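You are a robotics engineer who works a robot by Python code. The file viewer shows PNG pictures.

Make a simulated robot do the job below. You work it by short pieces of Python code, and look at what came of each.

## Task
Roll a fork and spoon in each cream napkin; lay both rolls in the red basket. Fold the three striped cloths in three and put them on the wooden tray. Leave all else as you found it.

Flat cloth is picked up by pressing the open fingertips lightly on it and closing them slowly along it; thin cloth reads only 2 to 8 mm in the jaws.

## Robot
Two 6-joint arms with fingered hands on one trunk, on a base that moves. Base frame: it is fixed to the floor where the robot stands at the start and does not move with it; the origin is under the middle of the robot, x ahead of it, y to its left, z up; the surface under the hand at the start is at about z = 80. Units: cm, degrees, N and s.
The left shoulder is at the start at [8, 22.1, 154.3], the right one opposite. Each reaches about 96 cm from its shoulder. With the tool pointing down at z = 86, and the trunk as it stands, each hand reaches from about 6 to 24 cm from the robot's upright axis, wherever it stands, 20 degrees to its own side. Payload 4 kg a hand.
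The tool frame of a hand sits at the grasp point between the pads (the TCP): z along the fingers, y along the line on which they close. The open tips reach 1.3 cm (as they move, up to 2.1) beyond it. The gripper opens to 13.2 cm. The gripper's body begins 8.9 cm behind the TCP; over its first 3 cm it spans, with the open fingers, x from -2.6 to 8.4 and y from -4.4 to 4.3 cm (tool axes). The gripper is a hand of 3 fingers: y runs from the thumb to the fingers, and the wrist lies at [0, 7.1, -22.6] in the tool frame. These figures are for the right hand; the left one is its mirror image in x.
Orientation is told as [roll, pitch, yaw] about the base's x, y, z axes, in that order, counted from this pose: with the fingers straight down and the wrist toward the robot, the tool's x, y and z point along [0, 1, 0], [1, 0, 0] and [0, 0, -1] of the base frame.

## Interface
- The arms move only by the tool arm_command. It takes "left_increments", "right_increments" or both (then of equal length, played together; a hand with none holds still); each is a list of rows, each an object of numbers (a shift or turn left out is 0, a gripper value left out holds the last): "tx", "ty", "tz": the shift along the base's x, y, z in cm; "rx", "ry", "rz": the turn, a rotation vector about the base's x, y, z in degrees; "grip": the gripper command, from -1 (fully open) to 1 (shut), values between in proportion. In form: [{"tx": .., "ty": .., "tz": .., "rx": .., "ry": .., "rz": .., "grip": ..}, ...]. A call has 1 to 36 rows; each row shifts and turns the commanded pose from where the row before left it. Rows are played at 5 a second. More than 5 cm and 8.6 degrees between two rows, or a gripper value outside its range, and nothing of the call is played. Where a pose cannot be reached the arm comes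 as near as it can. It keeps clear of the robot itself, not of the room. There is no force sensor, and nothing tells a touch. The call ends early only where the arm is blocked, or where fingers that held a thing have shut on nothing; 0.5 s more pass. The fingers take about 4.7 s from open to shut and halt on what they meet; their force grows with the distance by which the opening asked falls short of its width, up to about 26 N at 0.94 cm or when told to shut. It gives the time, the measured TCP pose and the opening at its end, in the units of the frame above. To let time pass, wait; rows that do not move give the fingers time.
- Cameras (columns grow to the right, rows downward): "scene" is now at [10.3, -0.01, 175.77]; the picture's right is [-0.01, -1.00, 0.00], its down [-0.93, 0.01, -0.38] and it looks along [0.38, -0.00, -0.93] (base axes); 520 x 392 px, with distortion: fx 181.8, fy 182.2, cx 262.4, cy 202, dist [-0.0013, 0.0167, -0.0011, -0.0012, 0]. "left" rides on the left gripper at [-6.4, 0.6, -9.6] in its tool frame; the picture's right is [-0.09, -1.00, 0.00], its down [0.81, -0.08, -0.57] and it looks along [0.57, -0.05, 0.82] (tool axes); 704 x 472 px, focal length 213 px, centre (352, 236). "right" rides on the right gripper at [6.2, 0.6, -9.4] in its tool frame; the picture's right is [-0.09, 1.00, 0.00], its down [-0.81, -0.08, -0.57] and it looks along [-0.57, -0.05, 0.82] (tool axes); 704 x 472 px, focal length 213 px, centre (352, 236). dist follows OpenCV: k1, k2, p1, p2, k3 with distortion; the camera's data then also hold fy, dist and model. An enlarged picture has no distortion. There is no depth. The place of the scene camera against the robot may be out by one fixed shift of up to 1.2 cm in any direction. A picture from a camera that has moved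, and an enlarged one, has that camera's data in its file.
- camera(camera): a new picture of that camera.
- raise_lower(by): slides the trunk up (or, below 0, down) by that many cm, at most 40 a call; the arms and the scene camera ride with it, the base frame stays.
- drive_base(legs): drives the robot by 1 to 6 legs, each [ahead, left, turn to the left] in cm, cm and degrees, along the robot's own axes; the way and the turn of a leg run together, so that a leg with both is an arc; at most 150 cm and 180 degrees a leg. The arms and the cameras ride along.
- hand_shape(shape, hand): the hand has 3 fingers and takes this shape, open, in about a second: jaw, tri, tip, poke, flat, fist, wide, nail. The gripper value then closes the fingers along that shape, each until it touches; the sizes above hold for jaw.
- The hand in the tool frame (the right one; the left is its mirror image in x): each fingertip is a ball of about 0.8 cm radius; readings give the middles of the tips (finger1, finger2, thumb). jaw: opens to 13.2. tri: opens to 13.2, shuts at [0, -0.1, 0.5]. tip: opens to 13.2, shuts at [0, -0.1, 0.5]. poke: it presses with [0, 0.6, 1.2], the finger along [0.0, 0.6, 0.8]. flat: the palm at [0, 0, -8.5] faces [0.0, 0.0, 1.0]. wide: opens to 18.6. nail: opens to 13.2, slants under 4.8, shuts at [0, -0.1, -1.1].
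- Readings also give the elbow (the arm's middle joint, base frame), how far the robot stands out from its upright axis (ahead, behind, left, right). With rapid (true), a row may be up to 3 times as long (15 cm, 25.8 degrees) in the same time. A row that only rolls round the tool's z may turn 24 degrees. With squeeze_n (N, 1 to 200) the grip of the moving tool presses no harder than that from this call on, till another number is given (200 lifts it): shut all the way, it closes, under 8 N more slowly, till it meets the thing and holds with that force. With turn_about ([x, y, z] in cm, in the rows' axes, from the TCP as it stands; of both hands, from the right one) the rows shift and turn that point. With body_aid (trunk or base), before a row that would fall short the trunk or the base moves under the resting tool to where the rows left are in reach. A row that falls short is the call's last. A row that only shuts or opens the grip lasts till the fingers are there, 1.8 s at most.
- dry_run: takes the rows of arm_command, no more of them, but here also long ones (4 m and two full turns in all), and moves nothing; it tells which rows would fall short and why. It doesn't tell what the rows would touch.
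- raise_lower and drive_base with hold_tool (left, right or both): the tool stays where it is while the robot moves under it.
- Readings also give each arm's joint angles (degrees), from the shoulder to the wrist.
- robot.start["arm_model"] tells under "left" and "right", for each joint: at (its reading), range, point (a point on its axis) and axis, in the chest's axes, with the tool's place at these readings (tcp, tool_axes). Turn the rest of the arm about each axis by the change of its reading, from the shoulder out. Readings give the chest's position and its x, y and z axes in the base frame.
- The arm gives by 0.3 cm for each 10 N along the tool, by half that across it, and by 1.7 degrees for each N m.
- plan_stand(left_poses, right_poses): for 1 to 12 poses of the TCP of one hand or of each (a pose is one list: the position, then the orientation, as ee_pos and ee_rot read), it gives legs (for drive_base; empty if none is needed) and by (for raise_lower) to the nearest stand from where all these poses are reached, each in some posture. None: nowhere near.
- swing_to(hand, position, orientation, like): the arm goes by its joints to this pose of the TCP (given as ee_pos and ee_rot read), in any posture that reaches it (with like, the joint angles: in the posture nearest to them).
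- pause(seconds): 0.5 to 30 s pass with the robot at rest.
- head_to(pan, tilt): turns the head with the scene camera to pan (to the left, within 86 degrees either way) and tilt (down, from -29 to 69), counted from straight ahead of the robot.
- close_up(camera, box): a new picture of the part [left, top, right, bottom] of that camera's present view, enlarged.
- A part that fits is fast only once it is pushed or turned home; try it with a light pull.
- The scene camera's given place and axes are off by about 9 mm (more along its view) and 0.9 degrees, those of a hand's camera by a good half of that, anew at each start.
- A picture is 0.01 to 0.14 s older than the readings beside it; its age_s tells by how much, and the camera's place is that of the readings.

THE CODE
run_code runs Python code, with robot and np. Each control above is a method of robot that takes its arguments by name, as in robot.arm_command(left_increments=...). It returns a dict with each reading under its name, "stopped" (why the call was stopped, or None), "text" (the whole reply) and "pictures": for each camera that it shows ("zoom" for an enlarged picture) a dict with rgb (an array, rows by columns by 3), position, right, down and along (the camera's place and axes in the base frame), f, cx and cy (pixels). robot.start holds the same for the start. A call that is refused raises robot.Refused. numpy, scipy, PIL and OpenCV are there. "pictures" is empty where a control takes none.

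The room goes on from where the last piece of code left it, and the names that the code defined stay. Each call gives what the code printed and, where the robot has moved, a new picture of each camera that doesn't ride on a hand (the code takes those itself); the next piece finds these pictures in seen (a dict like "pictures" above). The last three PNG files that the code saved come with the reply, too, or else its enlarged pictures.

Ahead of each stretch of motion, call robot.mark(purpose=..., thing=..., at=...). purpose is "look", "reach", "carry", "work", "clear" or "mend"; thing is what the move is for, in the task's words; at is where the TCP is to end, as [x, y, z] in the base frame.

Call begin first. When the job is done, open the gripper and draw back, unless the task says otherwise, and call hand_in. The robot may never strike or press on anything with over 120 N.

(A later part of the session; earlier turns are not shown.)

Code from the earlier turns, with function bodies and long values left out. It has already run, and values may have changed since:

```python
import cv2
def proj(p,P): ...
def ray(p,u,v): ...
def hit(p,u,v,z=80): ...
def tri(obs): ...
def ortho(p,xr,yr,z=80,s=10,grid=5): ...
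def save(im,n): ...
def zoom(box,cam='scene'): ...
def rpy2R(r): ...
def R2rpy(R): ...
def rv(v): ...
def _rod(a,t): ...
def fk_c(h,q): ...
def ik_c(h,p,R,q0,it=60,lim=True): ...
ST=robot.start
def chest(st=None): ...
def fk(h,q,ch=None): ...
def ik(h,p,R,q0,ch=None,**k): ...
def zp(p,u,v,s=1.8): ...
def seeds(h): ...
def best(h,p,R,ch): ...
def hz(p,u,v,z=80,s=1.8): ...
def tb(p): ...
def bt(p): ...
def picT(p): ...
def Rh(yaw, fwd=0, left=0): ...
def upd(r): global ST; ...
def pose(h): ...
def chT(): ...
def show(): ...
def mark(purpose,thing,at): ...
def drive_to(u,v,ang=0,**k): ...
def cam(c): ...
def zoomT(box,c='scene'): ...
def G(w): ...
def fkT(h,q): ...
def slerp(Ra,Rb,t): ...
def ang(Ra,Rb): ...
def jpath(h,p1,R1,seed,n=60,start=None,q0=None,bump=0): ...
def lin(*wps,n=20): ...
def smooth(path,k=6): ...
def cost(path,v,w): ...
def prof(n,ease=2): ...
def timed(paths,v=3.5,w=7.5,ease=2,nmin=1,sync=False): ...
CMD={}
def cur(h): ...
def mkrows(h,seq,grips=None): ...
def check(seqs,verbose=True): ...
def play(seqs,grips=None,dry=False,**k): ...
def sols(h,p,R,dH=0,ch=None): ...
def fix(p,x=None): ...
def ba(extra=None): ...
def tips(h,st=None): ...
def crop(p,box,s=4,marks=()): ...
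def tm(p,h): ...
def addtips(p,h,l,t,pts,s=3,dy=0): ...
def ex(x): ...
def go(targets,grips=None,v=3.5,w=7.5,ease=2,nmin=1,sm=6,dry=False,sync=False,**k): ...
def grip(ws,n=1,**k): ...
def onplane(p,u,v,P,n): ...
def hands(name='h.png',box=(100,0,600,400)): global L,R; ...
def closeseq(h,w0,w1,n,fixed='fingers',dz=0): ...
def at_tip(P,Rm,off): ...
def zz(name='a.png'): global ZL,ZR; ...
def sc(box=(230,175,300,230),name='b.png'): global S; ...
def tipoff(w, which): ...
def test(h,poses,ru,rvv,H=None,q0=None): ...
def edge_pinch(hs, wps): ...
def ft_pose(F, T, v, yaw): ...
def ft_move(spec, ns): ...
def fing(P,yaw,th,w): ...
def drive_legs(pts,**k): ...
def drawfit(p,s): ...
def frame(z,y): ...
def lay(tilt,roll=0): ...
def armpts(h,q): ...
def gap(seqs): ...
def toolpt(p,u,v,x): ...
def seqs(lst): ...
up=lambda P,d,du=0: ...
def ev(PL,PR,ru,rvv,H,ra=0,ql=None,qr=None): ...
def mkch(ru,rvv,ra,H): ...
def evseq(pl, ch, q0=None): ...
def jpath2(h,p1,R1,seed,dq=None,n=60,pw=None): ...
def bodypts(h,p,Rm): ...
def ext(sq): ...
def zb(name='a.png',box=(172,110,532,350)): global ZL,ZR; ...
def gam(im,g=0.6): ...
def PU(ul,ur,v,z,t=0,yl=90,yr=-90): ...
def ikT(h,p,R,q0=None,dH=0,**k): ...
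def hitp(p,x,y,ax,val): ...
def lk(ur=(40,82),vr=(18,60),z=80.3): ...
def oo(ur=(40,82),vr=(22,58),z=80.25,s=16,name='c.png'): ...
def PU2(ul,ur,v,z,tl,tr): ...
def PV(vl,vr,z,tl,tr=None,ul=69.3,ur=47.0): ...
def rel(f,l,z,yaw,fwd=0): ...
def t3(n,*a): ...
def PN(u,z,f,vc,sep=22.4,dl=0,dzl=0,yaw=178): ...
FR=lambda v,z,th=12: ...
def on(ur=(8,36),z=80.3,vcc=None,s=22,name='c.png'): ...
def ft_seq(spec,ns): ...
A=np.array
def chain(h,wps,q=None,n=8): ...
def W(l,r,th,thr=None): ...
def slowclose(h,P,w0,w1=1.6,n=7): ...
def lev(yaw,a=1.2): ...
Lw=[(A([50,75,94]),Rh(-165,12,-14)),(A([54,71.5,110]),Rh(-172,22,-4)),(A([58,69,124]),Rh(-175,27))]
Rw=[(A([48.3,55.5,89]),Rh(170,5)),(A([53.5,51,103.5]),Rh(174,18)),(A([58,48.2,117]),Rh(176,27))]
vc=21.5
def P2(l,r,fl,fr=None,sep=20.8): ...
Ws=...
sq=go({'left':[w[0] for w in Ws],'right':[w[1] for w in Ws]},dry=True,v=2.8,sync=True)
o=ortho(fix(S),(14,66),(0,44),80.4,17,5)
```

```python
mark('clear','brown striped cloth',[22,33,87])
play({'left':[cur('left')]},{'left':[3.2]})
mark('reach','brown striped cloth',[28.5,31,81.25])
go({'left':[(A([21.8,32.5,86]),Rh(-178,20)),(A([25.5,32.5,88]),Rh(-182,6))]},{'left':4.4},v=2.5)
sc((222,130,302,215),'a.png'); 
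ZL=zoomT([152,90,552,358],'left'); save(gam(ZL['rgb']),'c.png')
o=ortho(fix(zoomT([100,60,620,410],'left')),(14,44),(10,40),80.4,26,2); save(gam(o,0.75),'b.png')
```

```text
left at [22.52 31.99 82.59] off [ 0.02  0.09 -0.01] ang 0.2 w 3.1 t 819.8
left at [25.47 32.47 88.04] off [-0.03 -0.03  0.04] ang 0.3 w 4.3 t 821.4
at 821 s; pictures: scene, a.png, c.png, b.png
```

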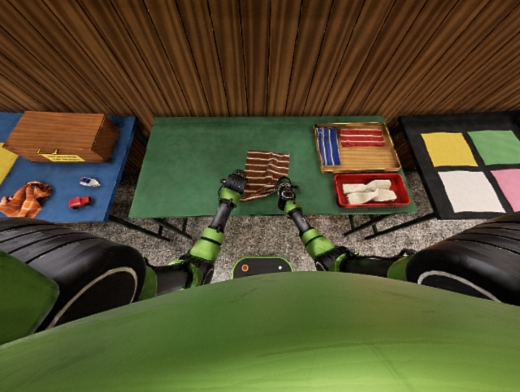

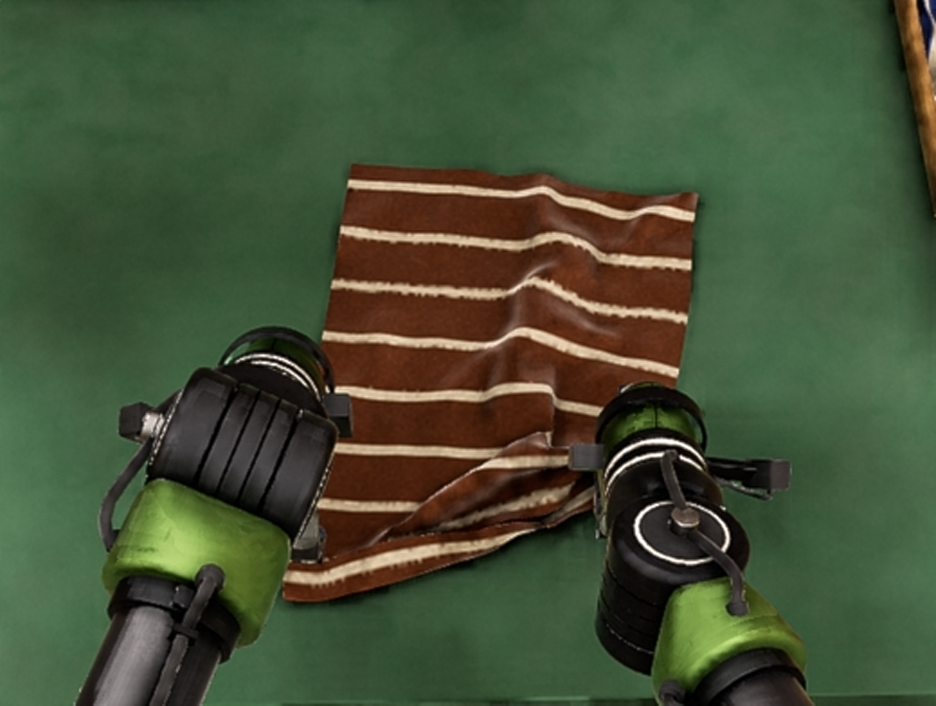

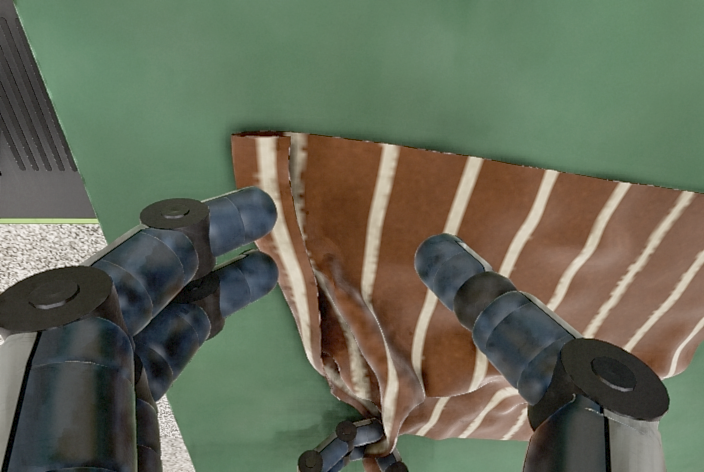

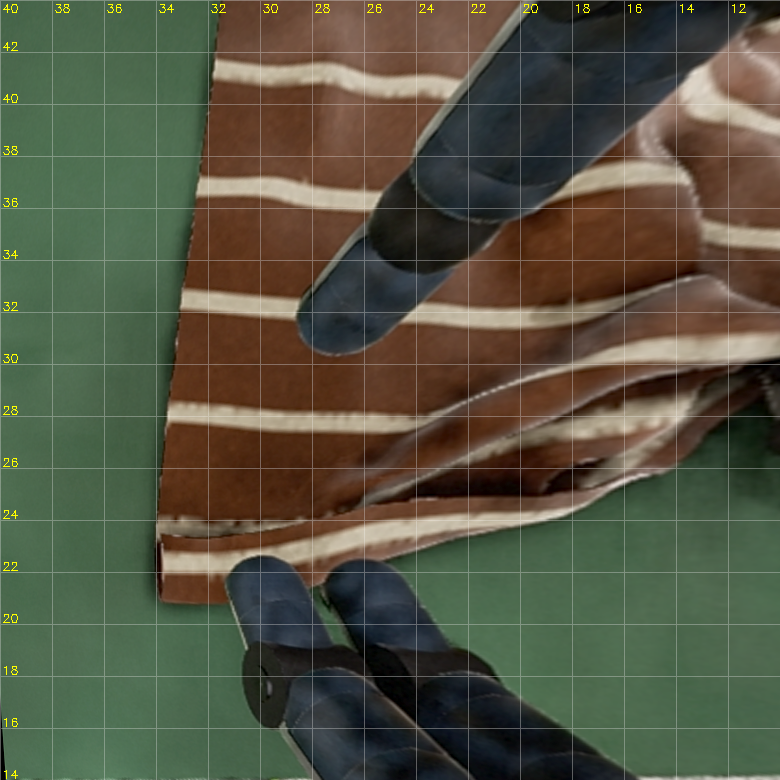

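```python
def levL(yaw,a=1.2):
    R_=Rh(yaw,0)@rv([a,0,0])
    return R_ if (R_@A([0,-3,0]))[2]<0 else Rh(yaw,0)@rv([-a,0,0])
PL=(A([28.5,31.1,81.28]),levL(-184))
sq=go({'left':[(A([28.5,31.1,83.2]),levL(-184)),PL]},v=1.8,dry=True); print(gap({'left':sq['left'],'right':[cur('right')]*len(sq['left'])}))
play(sq); print(tips('left'))
ws=list(np.linspace(4.4,1.6,8)[1:])
r=play({'left':[PL]*4},{'left':ws[:4]})
ZL=zoomT([212,130,492,320],'left'); save(gam(ZL['rgb']),'a.png'); print(tips('left'))
```

```text
left n 7 err 0.01 margin 11.6 jump 5.6 [ -16.   10.    0.   63.  -13.  -35. -159.] zmin 81.3
20.0
left at [28.56 31.13 81.5 ] off [0.06 0.03 0.22] ang 0.6 w 4.32 t 823.2
[[25.73336857 32.60017732 81.04889234]
 [25.52287993 30.18870161 81.03217593]
 [31.67233369 30.87311432 81.04205967]]
left at [28.58 31.11 81.39] off [0.08 0.01 0.11] ang 0.5 w 2.39 t 824.8
[[26.87449649 32.40209667 81.00183755]
 [26.85366902 29.97807616 80.99231074]
 [30.33143993 31.02038846 81.0322433 ]]
at 825 s; pictures: scene, a.png
```

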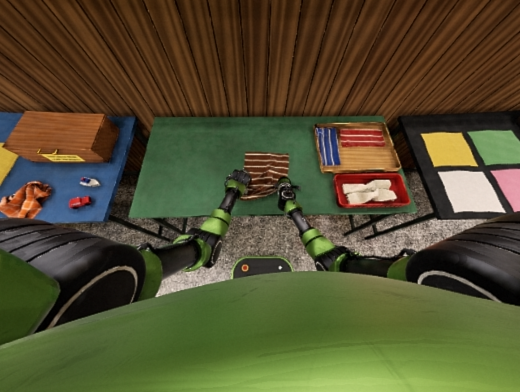

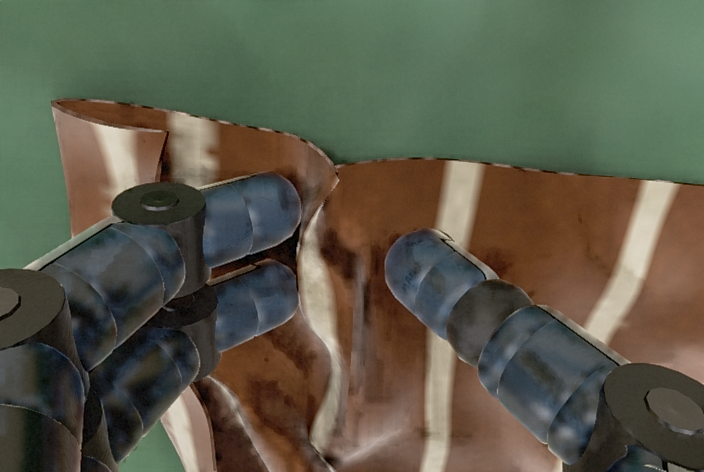

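```python
r=play({'left':[PL]*3},{'left':[1.8,0,0]})
print(ST['left_fingertips'], ST['left_gripper_width'])
ZL=zoomT([212,130,492,320],'left'); save(gam(ZL['rgb']),'a.png')
sc((222,130,302,215),'b.png')
```

```text
left at [28.55 31.12 81.32] off [0.05 0.02 0.04] ang 0.4 w 1.31 t 826.4
[[-1.18, 0.88, 0.2], [1.22, 0.86, 0.27], [0.02, -0.58, -0.2]] 1.31
at 826 s; pictures: scene, a.png, b.png
```

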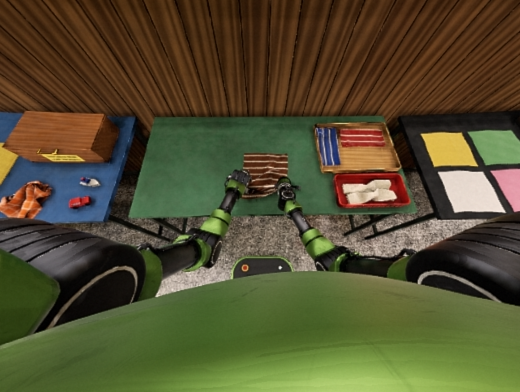

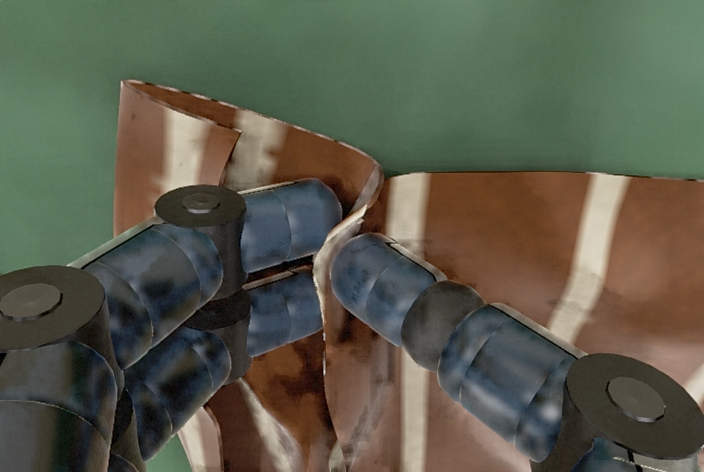

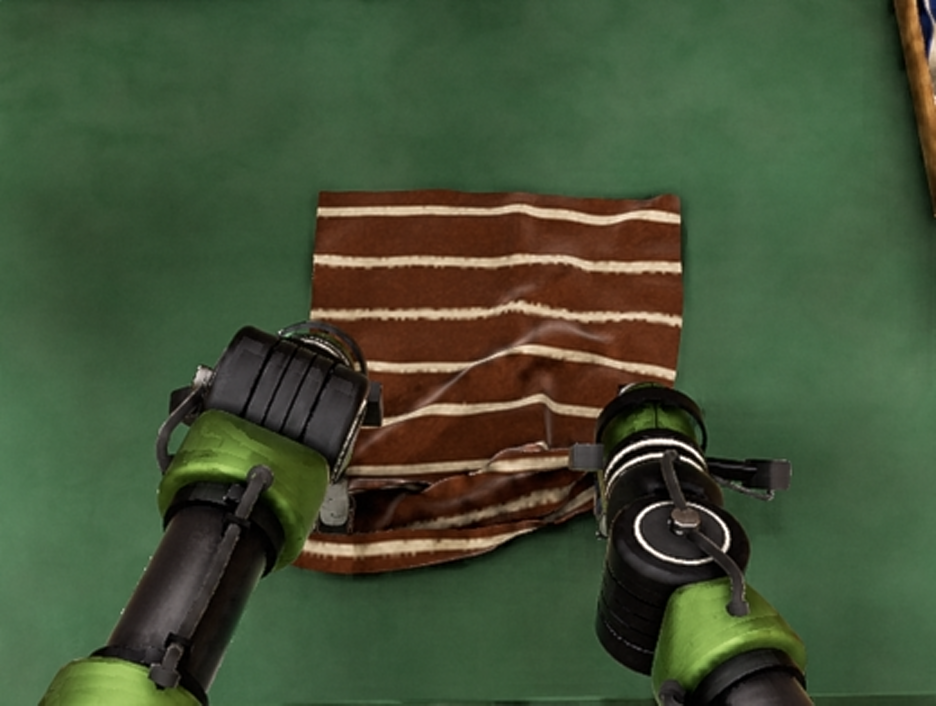

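```python
vc=21.2
mark('work','brown striped cloth',[12.2,vc-11,110.5])
lst=[PN(28.3,88,14,vc,20.8),PN(24,99,16,vc,21.7),PN(16,108.5,17,vc,22.0),PN(12.2,110.5,17,vc,22.0)]
sq=go(seqs(lst),dry=True,v=2.6,sync=True); print(gap(sq))
play(sq)
sc((215,135,315,225),'a.png'); zb('b.png',(132,70,572,365))
```

```text
left n 16 err 0.02 margin 6.6 jump 7.5 [ -33.  -24.    0.  140.  -31.  -68. -145.] zmin 82.1
right n 16 err 0.02 margin 6.9 jump 16.3 [ -34.  -24.    0.  140.  -31.  -68. -146.] zmin 83.3
20.1
left at [ 12.23  32.25 110.52] off [0.03 0.05 0.02] ang 0.3 w 0.83 t 830.2
right at [ 12.22  10.27 110.45] off [ 0.02  0.07 -0.05] ang 0.2 w 0.85 t 830.2
at 831 s; pictures: scene, a.png, b.png
```

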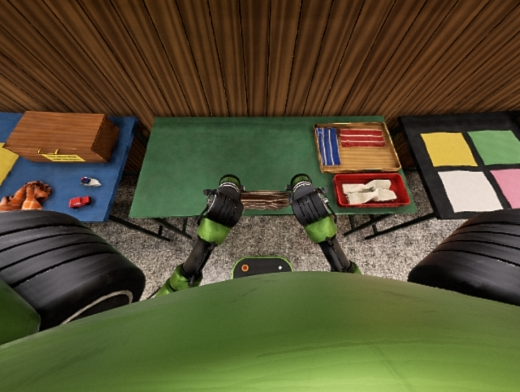

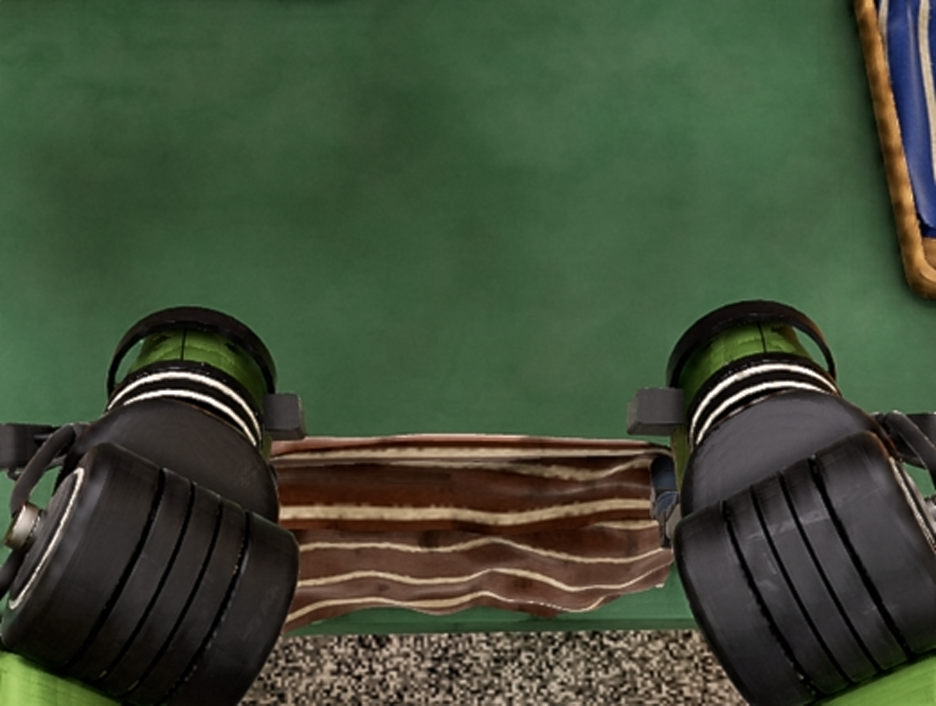

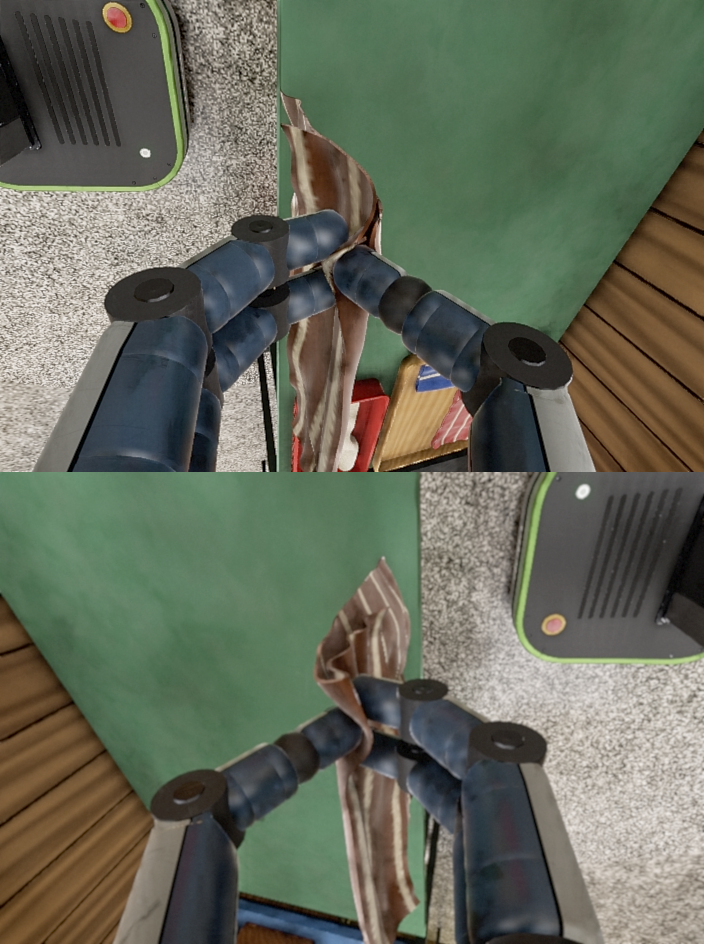

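```python
ZL=zoomT([270,110,420,250],'left'); ZR=zoomT([300,110,450,250],'right')
save(gam(ZL['rgb']),'a.png'); save(gam(ZR['rgb']),'b.png')
sc((238,183,294,216),'c.png'); save(gam(cv2.resize(S['rgb'],None,fx=1.8,fy=1.8,interpolation=cv2.INTER_CUBIC),0.7),'c.png')
```

```text
at 832 s; pictures: a.png, b.png, c.png
```

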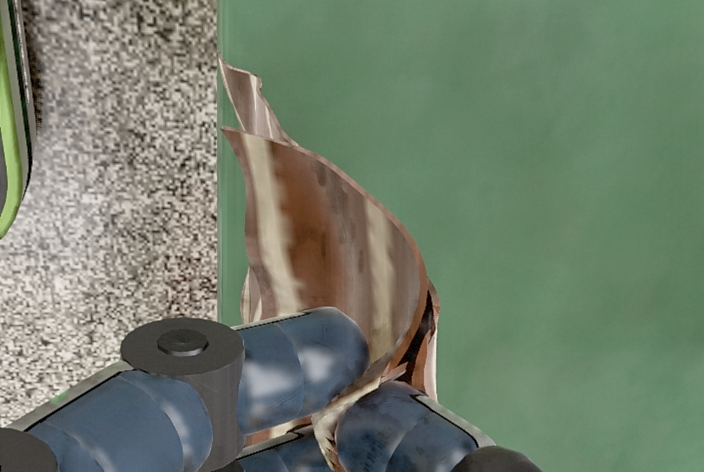

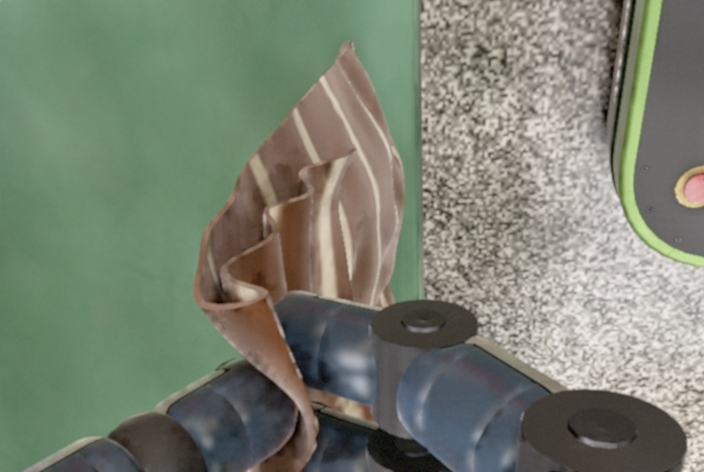

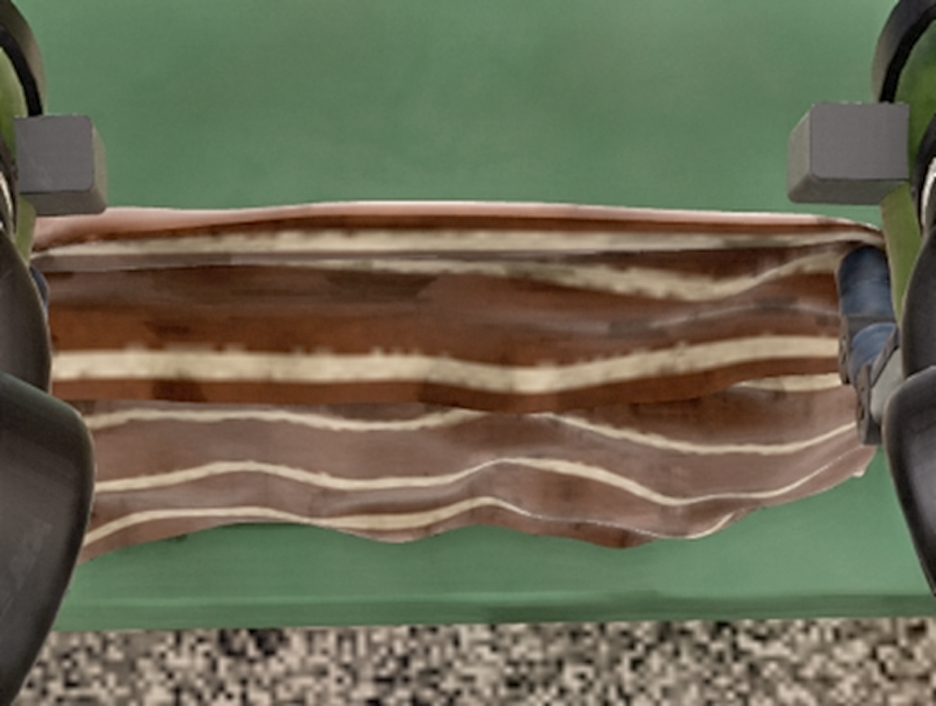

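```python
fS=fix(S); fL=fix(ZL); fR=fix(ZR)
t3('right bottom',zp(fS,862,474),(fR,349,42))
for z in (84,85,86): print('left bottom',np.round(hit(fL,221,60,z),1))
for x,y in [(250,522),(390,541),(495,522),(620,547),(700,537)]: print(np.round(hit(*zp(fS,x,y),85.5),1))
print('edge',np.round(hit(*zp(fS,100,629),80.1),1),np.round(hit(*zp(fS,900,622),80.1),1),np.round(hit(fL,218,100,80),1),np.round(hit(fR,422,100,80),1))
for z in (101,102,103): print('flap',np.round(hit(*zp(fS,200,400),z),1),np.round(hit(fL,222,128,z),1),np.round(hit(fR,355,150,z),1))
```

```text
right bottom [15.5  7.8 87.5] [0.02 0.02]
left bottom [13.2 33.1 84. ]
left bottom [13.  33.2 85. ]
left bottom [12.9 33.4 86. ]
[14.9 26.4 85.5]
[14.2 22.1 85.5]
[14.8 18.9 85.5]
[13.9 15.  85.5]
[14.2 12.6 85.5]
edge [13.2 31.4 80.1] [13.2  5.6 80.1] [13.5 30.5 80. ] [13.5 11.8 80. ]
flap [ 12.7  27.  101. ] [ 11.   34.4 101. ] [ 12.5   8.5 101. ]
flap [ 12.3  26.9 102. ] [ 10.9  34.7 102. ] [ 12.3   8.2 102. ]
flap [ 11.8  26.9 103. ] [ 10.7  34.9 103. ] [ 12.   8. 103.]
at 832 s; pictures: none, as the robot has not moved
```

```python
ZR2=zoomT([320,260,460,420],'right'); ZL2=zoomT([260,260,400,420],'left')
save(gam(ZL2['rgb']),'a.png'); save(gam(ZR2['rgb']),'b.png')
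def proj(p,X):
    d=np.array(X)-p['position']; return np.round([p['cx']+p['f']*d@p['right']/(d@p['along']),p['cy']+p['f']*d@p['down']/(d@p['along'])])
fR2=fix(ZR2)
for z in (84,86,88): X=hit(fL,221,60,z); print(z,proj(fR2,X),proj(fS,X)*1.8)
for z in (100,102,104): X=hit(fL,222,128,z); print(z,proj(fR2,X))
```

```text
84 [366. -36.] [ 36.  592.2]
86 [366. -15.] [ 18.  579.6]
88 [366.   8.] [ -1.8 565.2]
100 [363. 165.]
102 [362. 204.]
104 [362. 247.]
at 832 s; pictures: a.png, b.png
```

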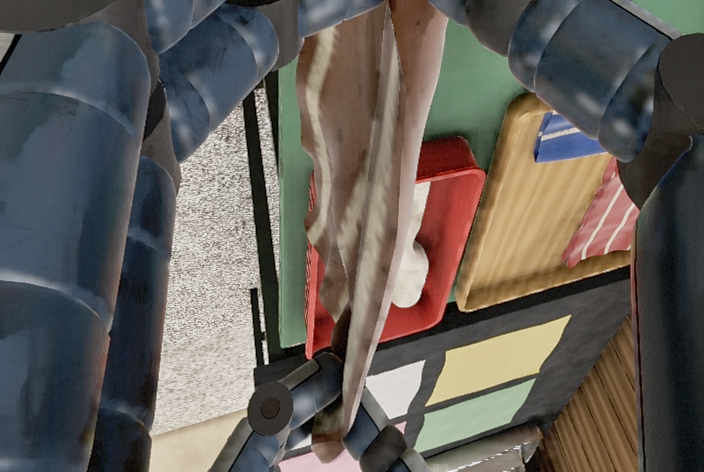

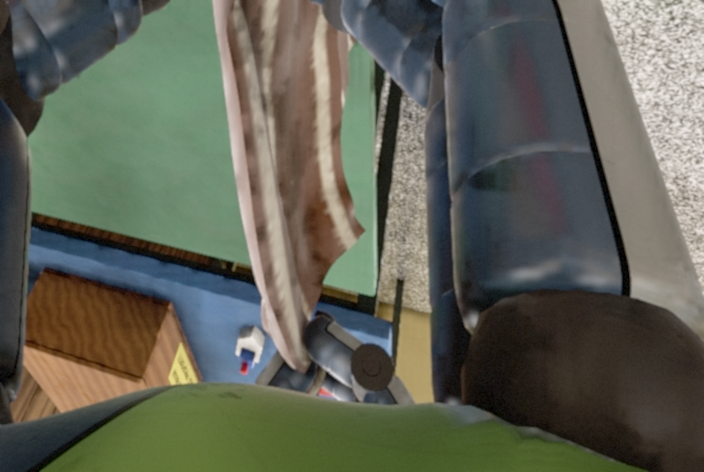

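```python
mark('work','brown striped cloth',[32.5,vc-11,85.3])
lst=[PN(9.8,107.5,15,vc,22.0),PN(9.6,102.5,15,vc,22.0),PN(13.5,100.5,14,vc,22.0),PN(24,92.6,6,vc,22.0),PN(32.5,85.3,-6,vc,22.0)]
sq=go(seqs(lst),dry=True,v=2.2,sync=True); print(gap(sq))
play(sq)
sc((222,160,302,225),'a.png'); zb('b.png',(32,40,672,468))
```

```text
left n 19 err 0.01 margin 7.2 jump 8.1 [ -13.   17.    0.   60.  -13.  -45. -158.] zmin 85.3
right n 19 err 0.01 margin 7.4 jump 8.2 [ -14.   18.    0.   59.  -13.  -45. -158.] zmin 85.3
21.5
left at [32.46 32.24 85.29] off [-0.04  0.04 -0.01] ang 0.1 w 0.81 t 836.1
right at [32.45 10.27 85.27] off [-0.05  0.07 -0.03] ang 0.1 w 0.85 t 836.1
at 837 s; pictures: scene, a.png, b.png
```

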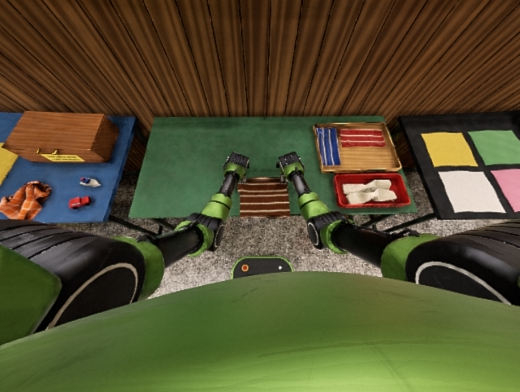

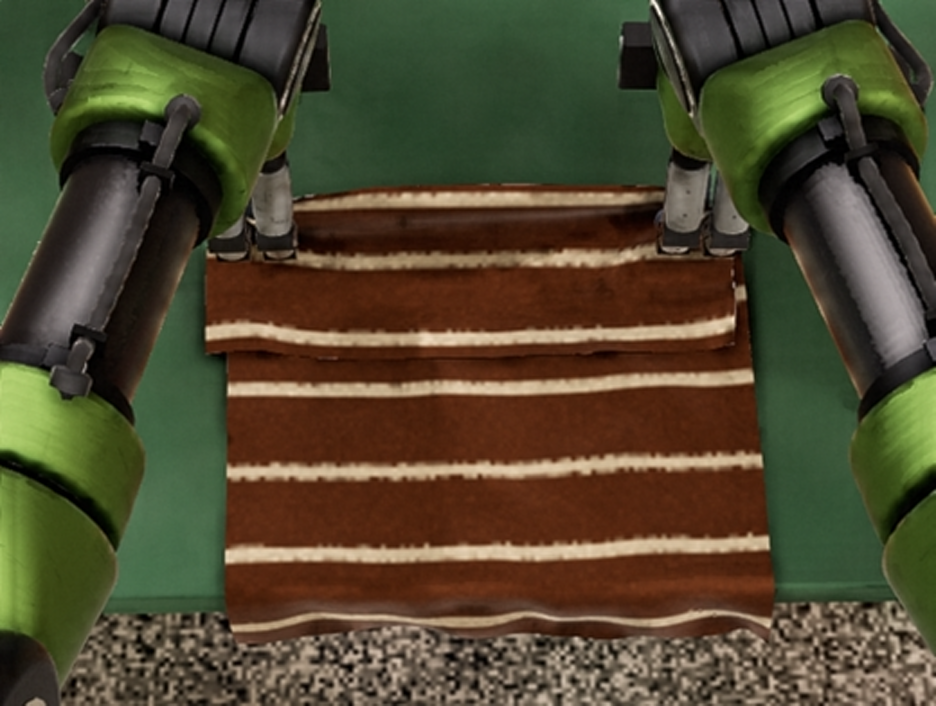

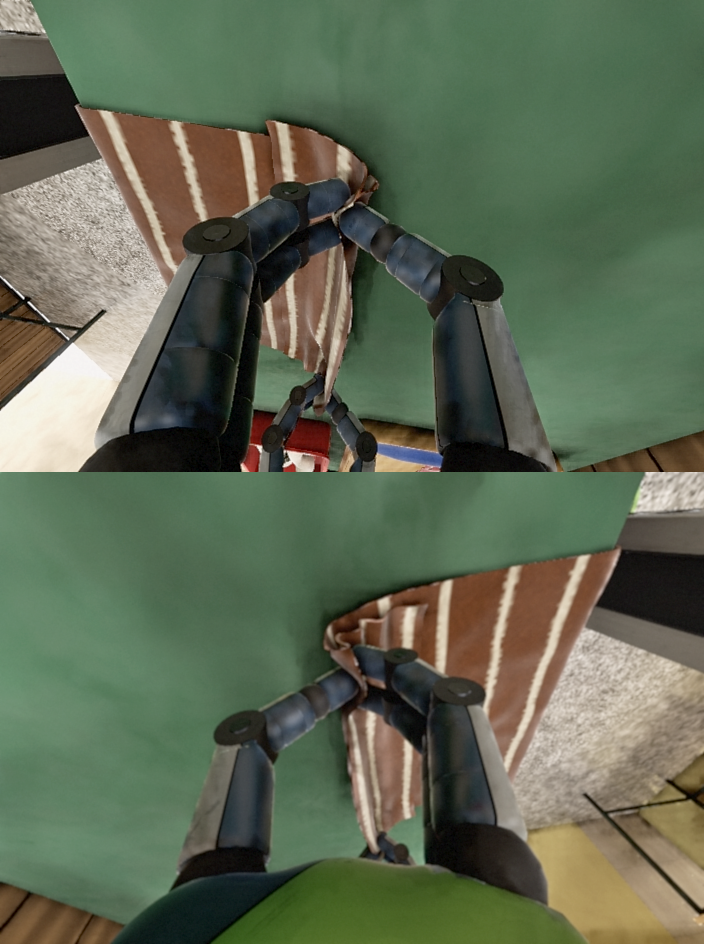

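```python
fS=fix(S)
for n,pts in {'s6':[(235,390),(745,376)],'s7':[(235,472),(755,460)],'s8':[(235,555),(760,542)],'s9':[(240,627),(500,622),(765,622)],'edge':[(240,645),(500,633),(768,638)],'table':[(150,613),(850,602)],'flap':[(210,352),(735,345)]}.items():
    print(n,[np.round(hit(*zp(fS,*p),80.3),1)[:2] for p in pts])
for x,y in [(105,113),(175,122),(245,133)]: print('L',np.round(hit(fix(ZL),x,y,80.3),1))
for x,y in [(583,556-472),(514,567-472),(446,582-472)]: print('R',np.round(hit(fix(ZR),x,y,80.3),1))
```

```text
s6 [array([25. , 33.6]), array([25.6,  7.3])]
s7 [array([20.5, 33.5]), array([20.9,  7.1])]
s8 [array([16. , 33.3]), array([16.5,  7.1])]
s9 [array([12.3, 32.9]), array([12.4, 20.2]), array([12.3,  7.1])]
edge [array([11.4, 32.9]), array([11.9, 20.2]), array([11.5,  7. ])]
table [array([13.1, 37.4]), array([13.3,  2.8])]
flap [array([27.2, 35. ]), array([27.3,  7.7])]
L [15.6 33.6 80.3]
L [20.3 33.8 80.3]
L [24.9 33.8 80.3]
R [16.3  6.7 80.3]
R [20.9  6.7 80.3]
R [25.3  7.  80.3]
at 837 s; pictures: none, as the robot has not moved
```

```python
go(seqs([PN(34.5,85.0,-6,vc,22.0,dl=0.4)]),v=1.2)
S=zoomT((222,160,302,225)); fS=fix(S); o=ortho(fS,(8,38),(2,40),80.3,22,2); save(gam(o,0.75),'a.png')
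```

```text
left at [34.91 32.22 84.92] off [ 0.01  0.02 -0.08] ang 0.1 w 0.81 t 837.9
right at [34.51 10.3  84.96] off [ 0.01  0.1  -0.04] ang 0.1 w 0.85 t 837.9
at 838 s; pictures: scene
```

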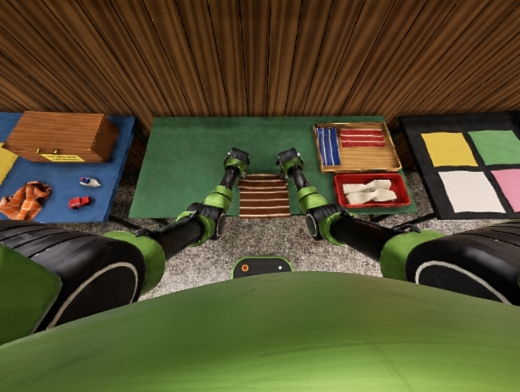

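```python
sc((222,160,302,225),'a.png'); fS=fix(S); o=ortho(fS,(8,38),(2,40),80.3,22,2); save(gam(o,0.75),'b.png')
```

```text
at 838 s; pictures: a.png
```

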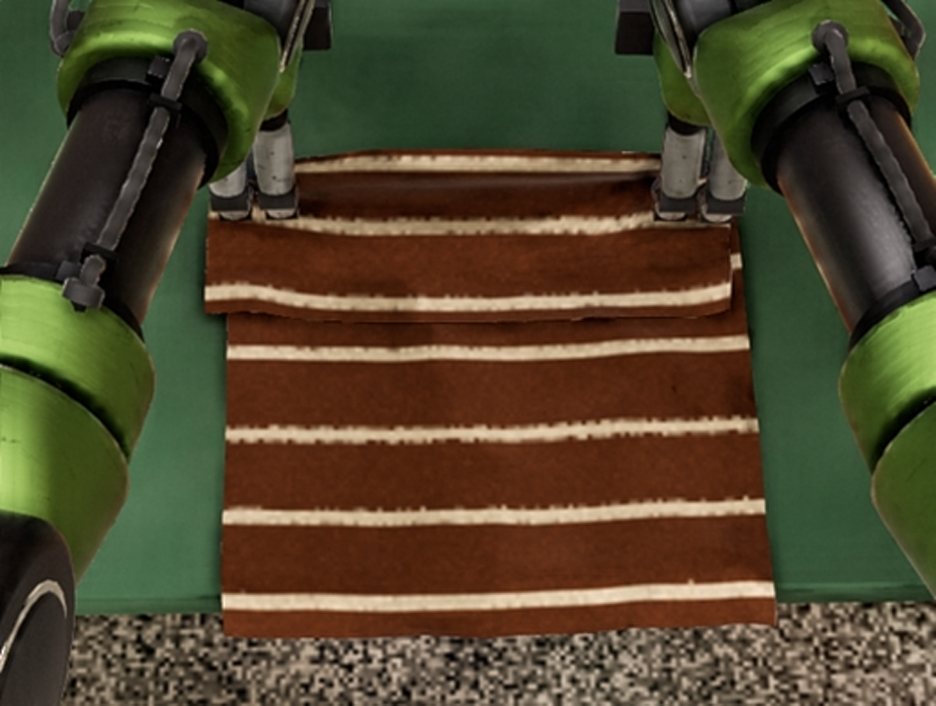

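```python
mark('work','brown striped cloth',[14,vc-11,82.3])
lst=[PN(30.5,88.7,-1,vc,22.0,dl=0.2),PN(25.8,92.6,6,vc,22.0),PN(24.6,90.5,10,vc,22.0),PN(21.7,89.6,15,vc,22.0),PN(16.9,85.3,24,vc,22.0)]
sq=go(seqs(lst),dry=True,v=1.9,sync=True,sm=3); print(gap(sq))
play(sq)
sc((222,165,302,230),'a.png'); zb('b.png',(112,70,592,390))
```

```text
left n 15 err 0.01 margin 14.0 jump 11.9 [-30. -19.   0.  91. -70. -30. -97.] zmin 85.3
right n 15 err 0.01 margin 14.0 jump 11.8 [-30. -19.   0.  91. -69. -30. -97.] zmin 85.3
21.5
left at [16.92 32.21 85.3 ] off [0.02 0.01 0.  ] ang 0.1 w 0.81 t 841.8
right at [16.93 10.29 85.32] off [0.03 0.09 0.02] ang 0.2 w 0.85 t 841.8
at 842 s; pictures: scene, a.png, b.png
```

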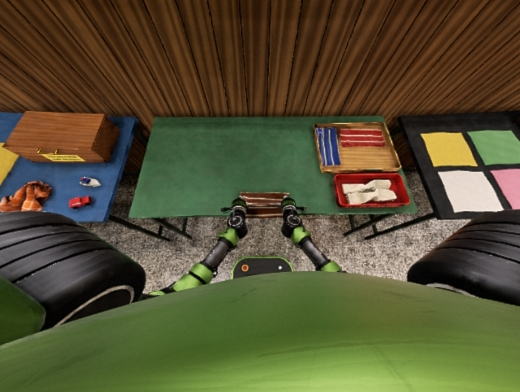

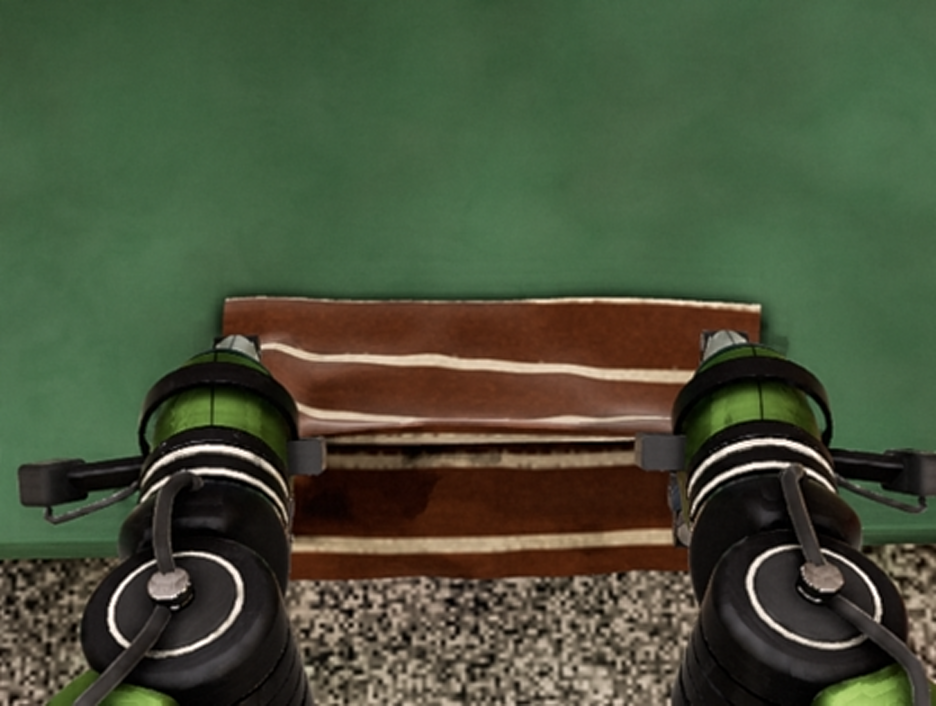

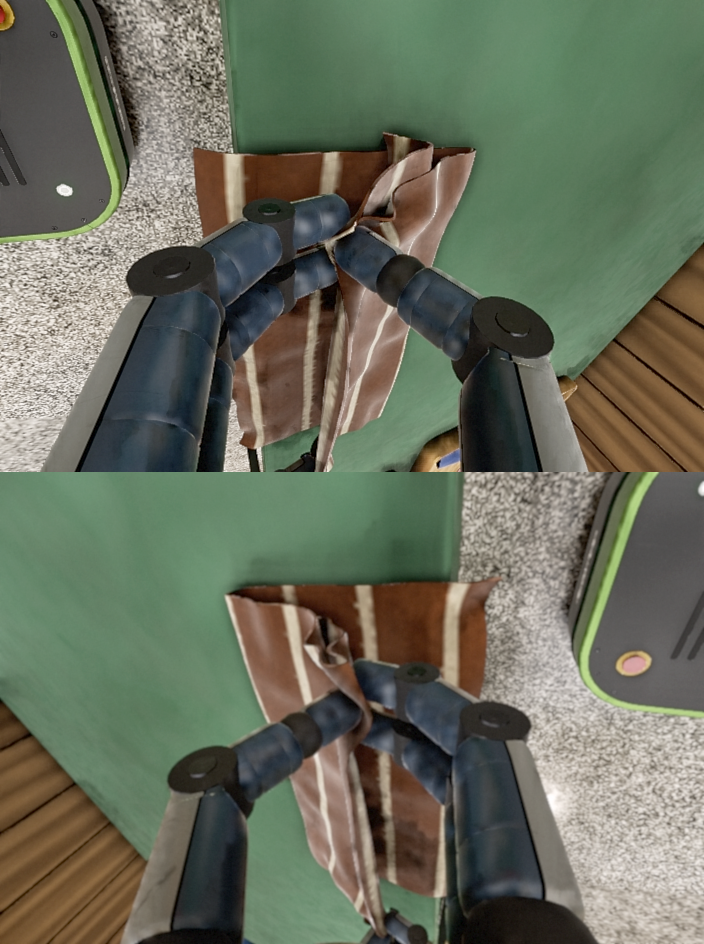

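```python
ZL=zoomT([330,140,470,240],'left'); ZR=zoomT([250,130,390,230],'right')
save(gam(ZL['rgb']),'a.png'); save(gam(ZR['rgb']),'b.png')
sc((238,186,294,222),'c.png'); save(gam(cv2.resize(S['rgb'],None,fx=1.8,fy=1.8,interpolation=cv2.INTER_CUBIC),0.6),'c.png')
```

```text
at 842 s; pictures: a.png, b.png, c.png
```

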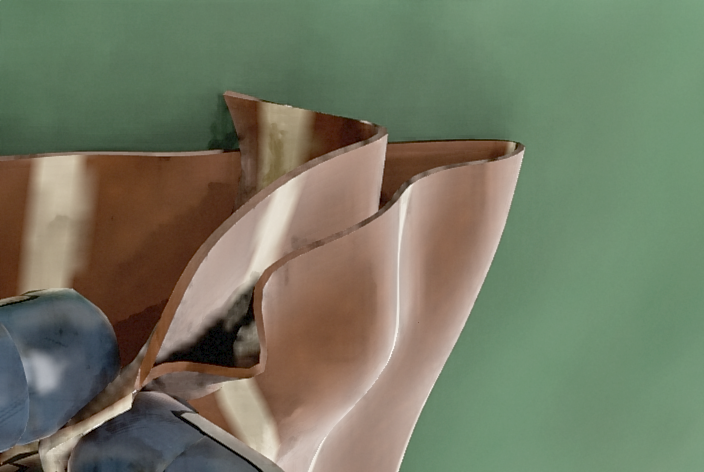

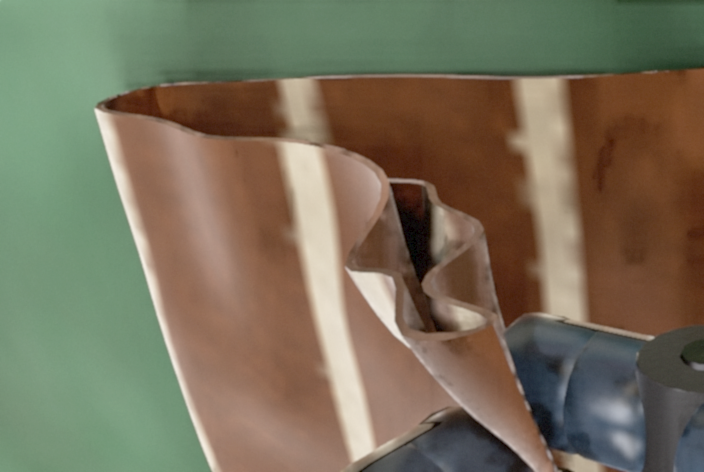

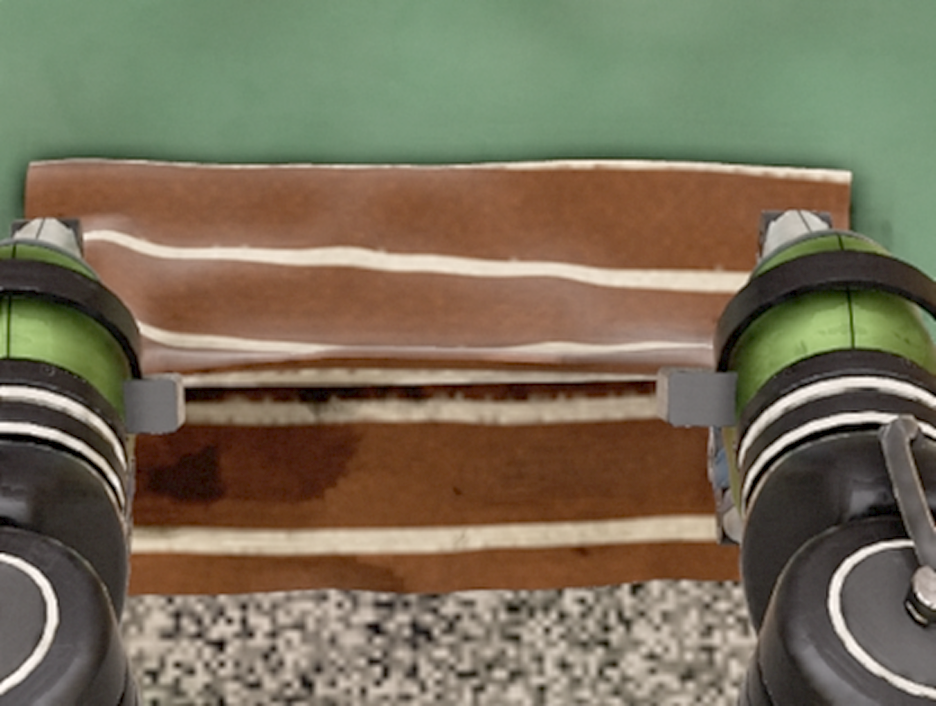

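```python
mark('mend','brown striped cloth',[22,vc-11,90.5])
lst=[PN(19,88.6,22,vc,22.0),PN(22.6,90.6,20,vc,22.0)]
go(seqs(lst),v=1.9,sync=True,sm=3)
ZL=zoomT([290,120,470,240],'left'); ZR=zoomT([234,120,414,240],'right')
save(gam(ZL['rgb']),'a.png'); save(gam(ZR['rgb']),'b.png')
sc((238,180,294,222),'c.png'); save(gam(cv2.resize(S['rgb'],None,fx=1.8,fy=1.8,interpolation=cv2.INTER_CUBIC),0.6),'c.png')
```

```text
left at [22.58 32.15 90.57] off [-0.02 -0.05 -0.03] ang 0.4 w 0.81 t 843.6
right at [22.56 10.25 90.58] off [-0.04  0.05 -0.02] ang 0.1 w 0.85 t 843.6
at 844 s; pictures: scene, a.png, b.png, c.png
```

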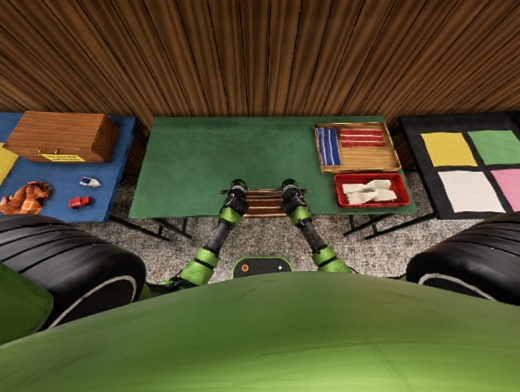

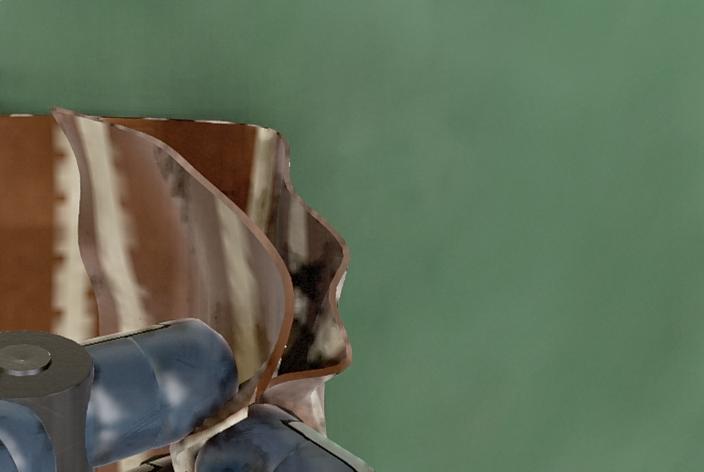

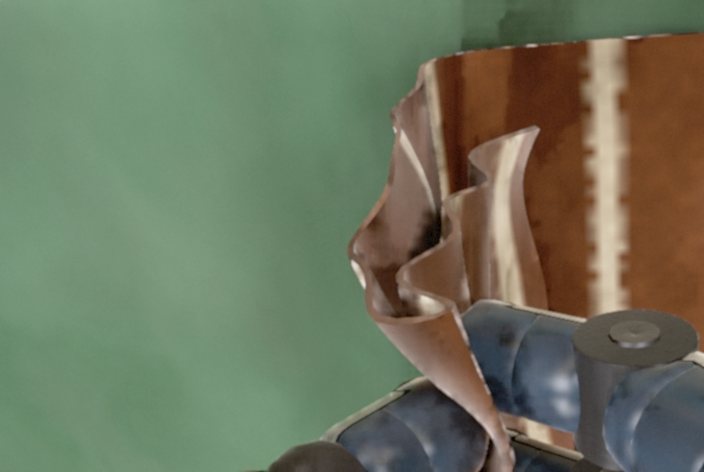

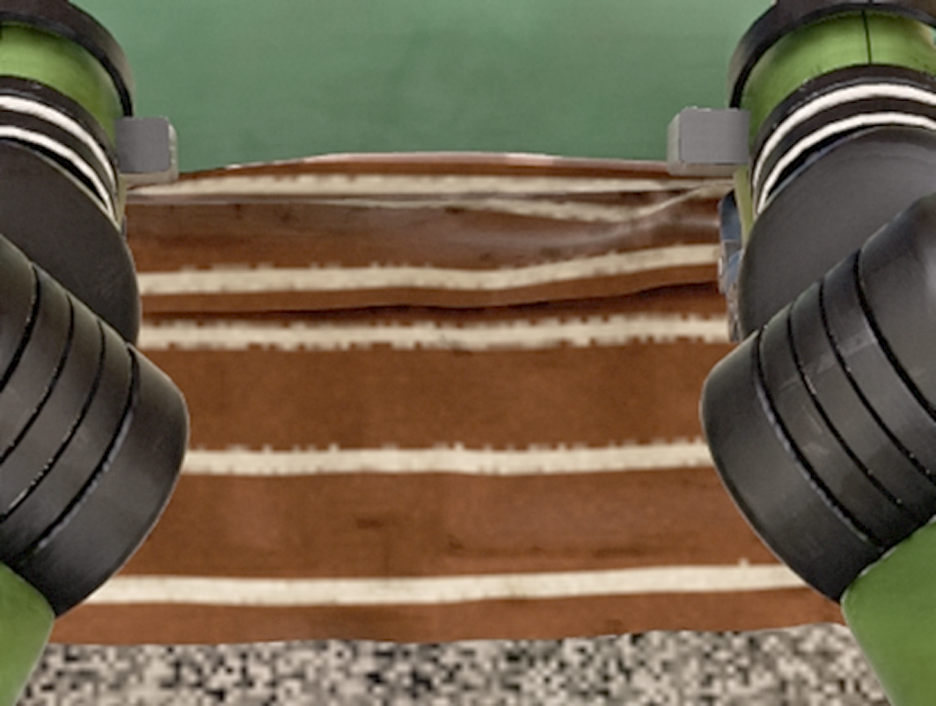

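```python
mark('work','brown striped cloth',[14.5,vc-11,82.4])
lst=[PN(23.8,89.3,18,vc,22.0),PN(23.6,87.9,18,vc,22.0),PN(20.5,87.6,22,vc,22.0),PN(17.6,86.3,26,vc,22.0),PN(15.9,84.5,28,vc,22.0)]
go(seqs(lst),v=1.5,sync=True,sm=2)
ZL=zoomT([300,130,490,256],'left'); ZR=zoomT([214,120,404,246],'right')
save(gam(ZL['rgb']),'a.png'); save(gam(ZR['rgb']),'b.png')
sc((238,186,294,222),'c.png'); save(gam(cv2.resize(S['rgb'],None,fx=1.8,fy=1.8,interpolation=cv2.INTER_CUBIC),0.6),'c.png')
```

```text
left at [15.92 32.21 84.52] off [0.02 0.01 0.02] ang 0.2 w 0.78 t 846.6
right at [15.89 10.28 84.48] off [-0.01  0.08 -0.02] ang 0.3 w 0.85 t 846.6
at 847 s; pictures: scene, a.png, b.png, c.png
```

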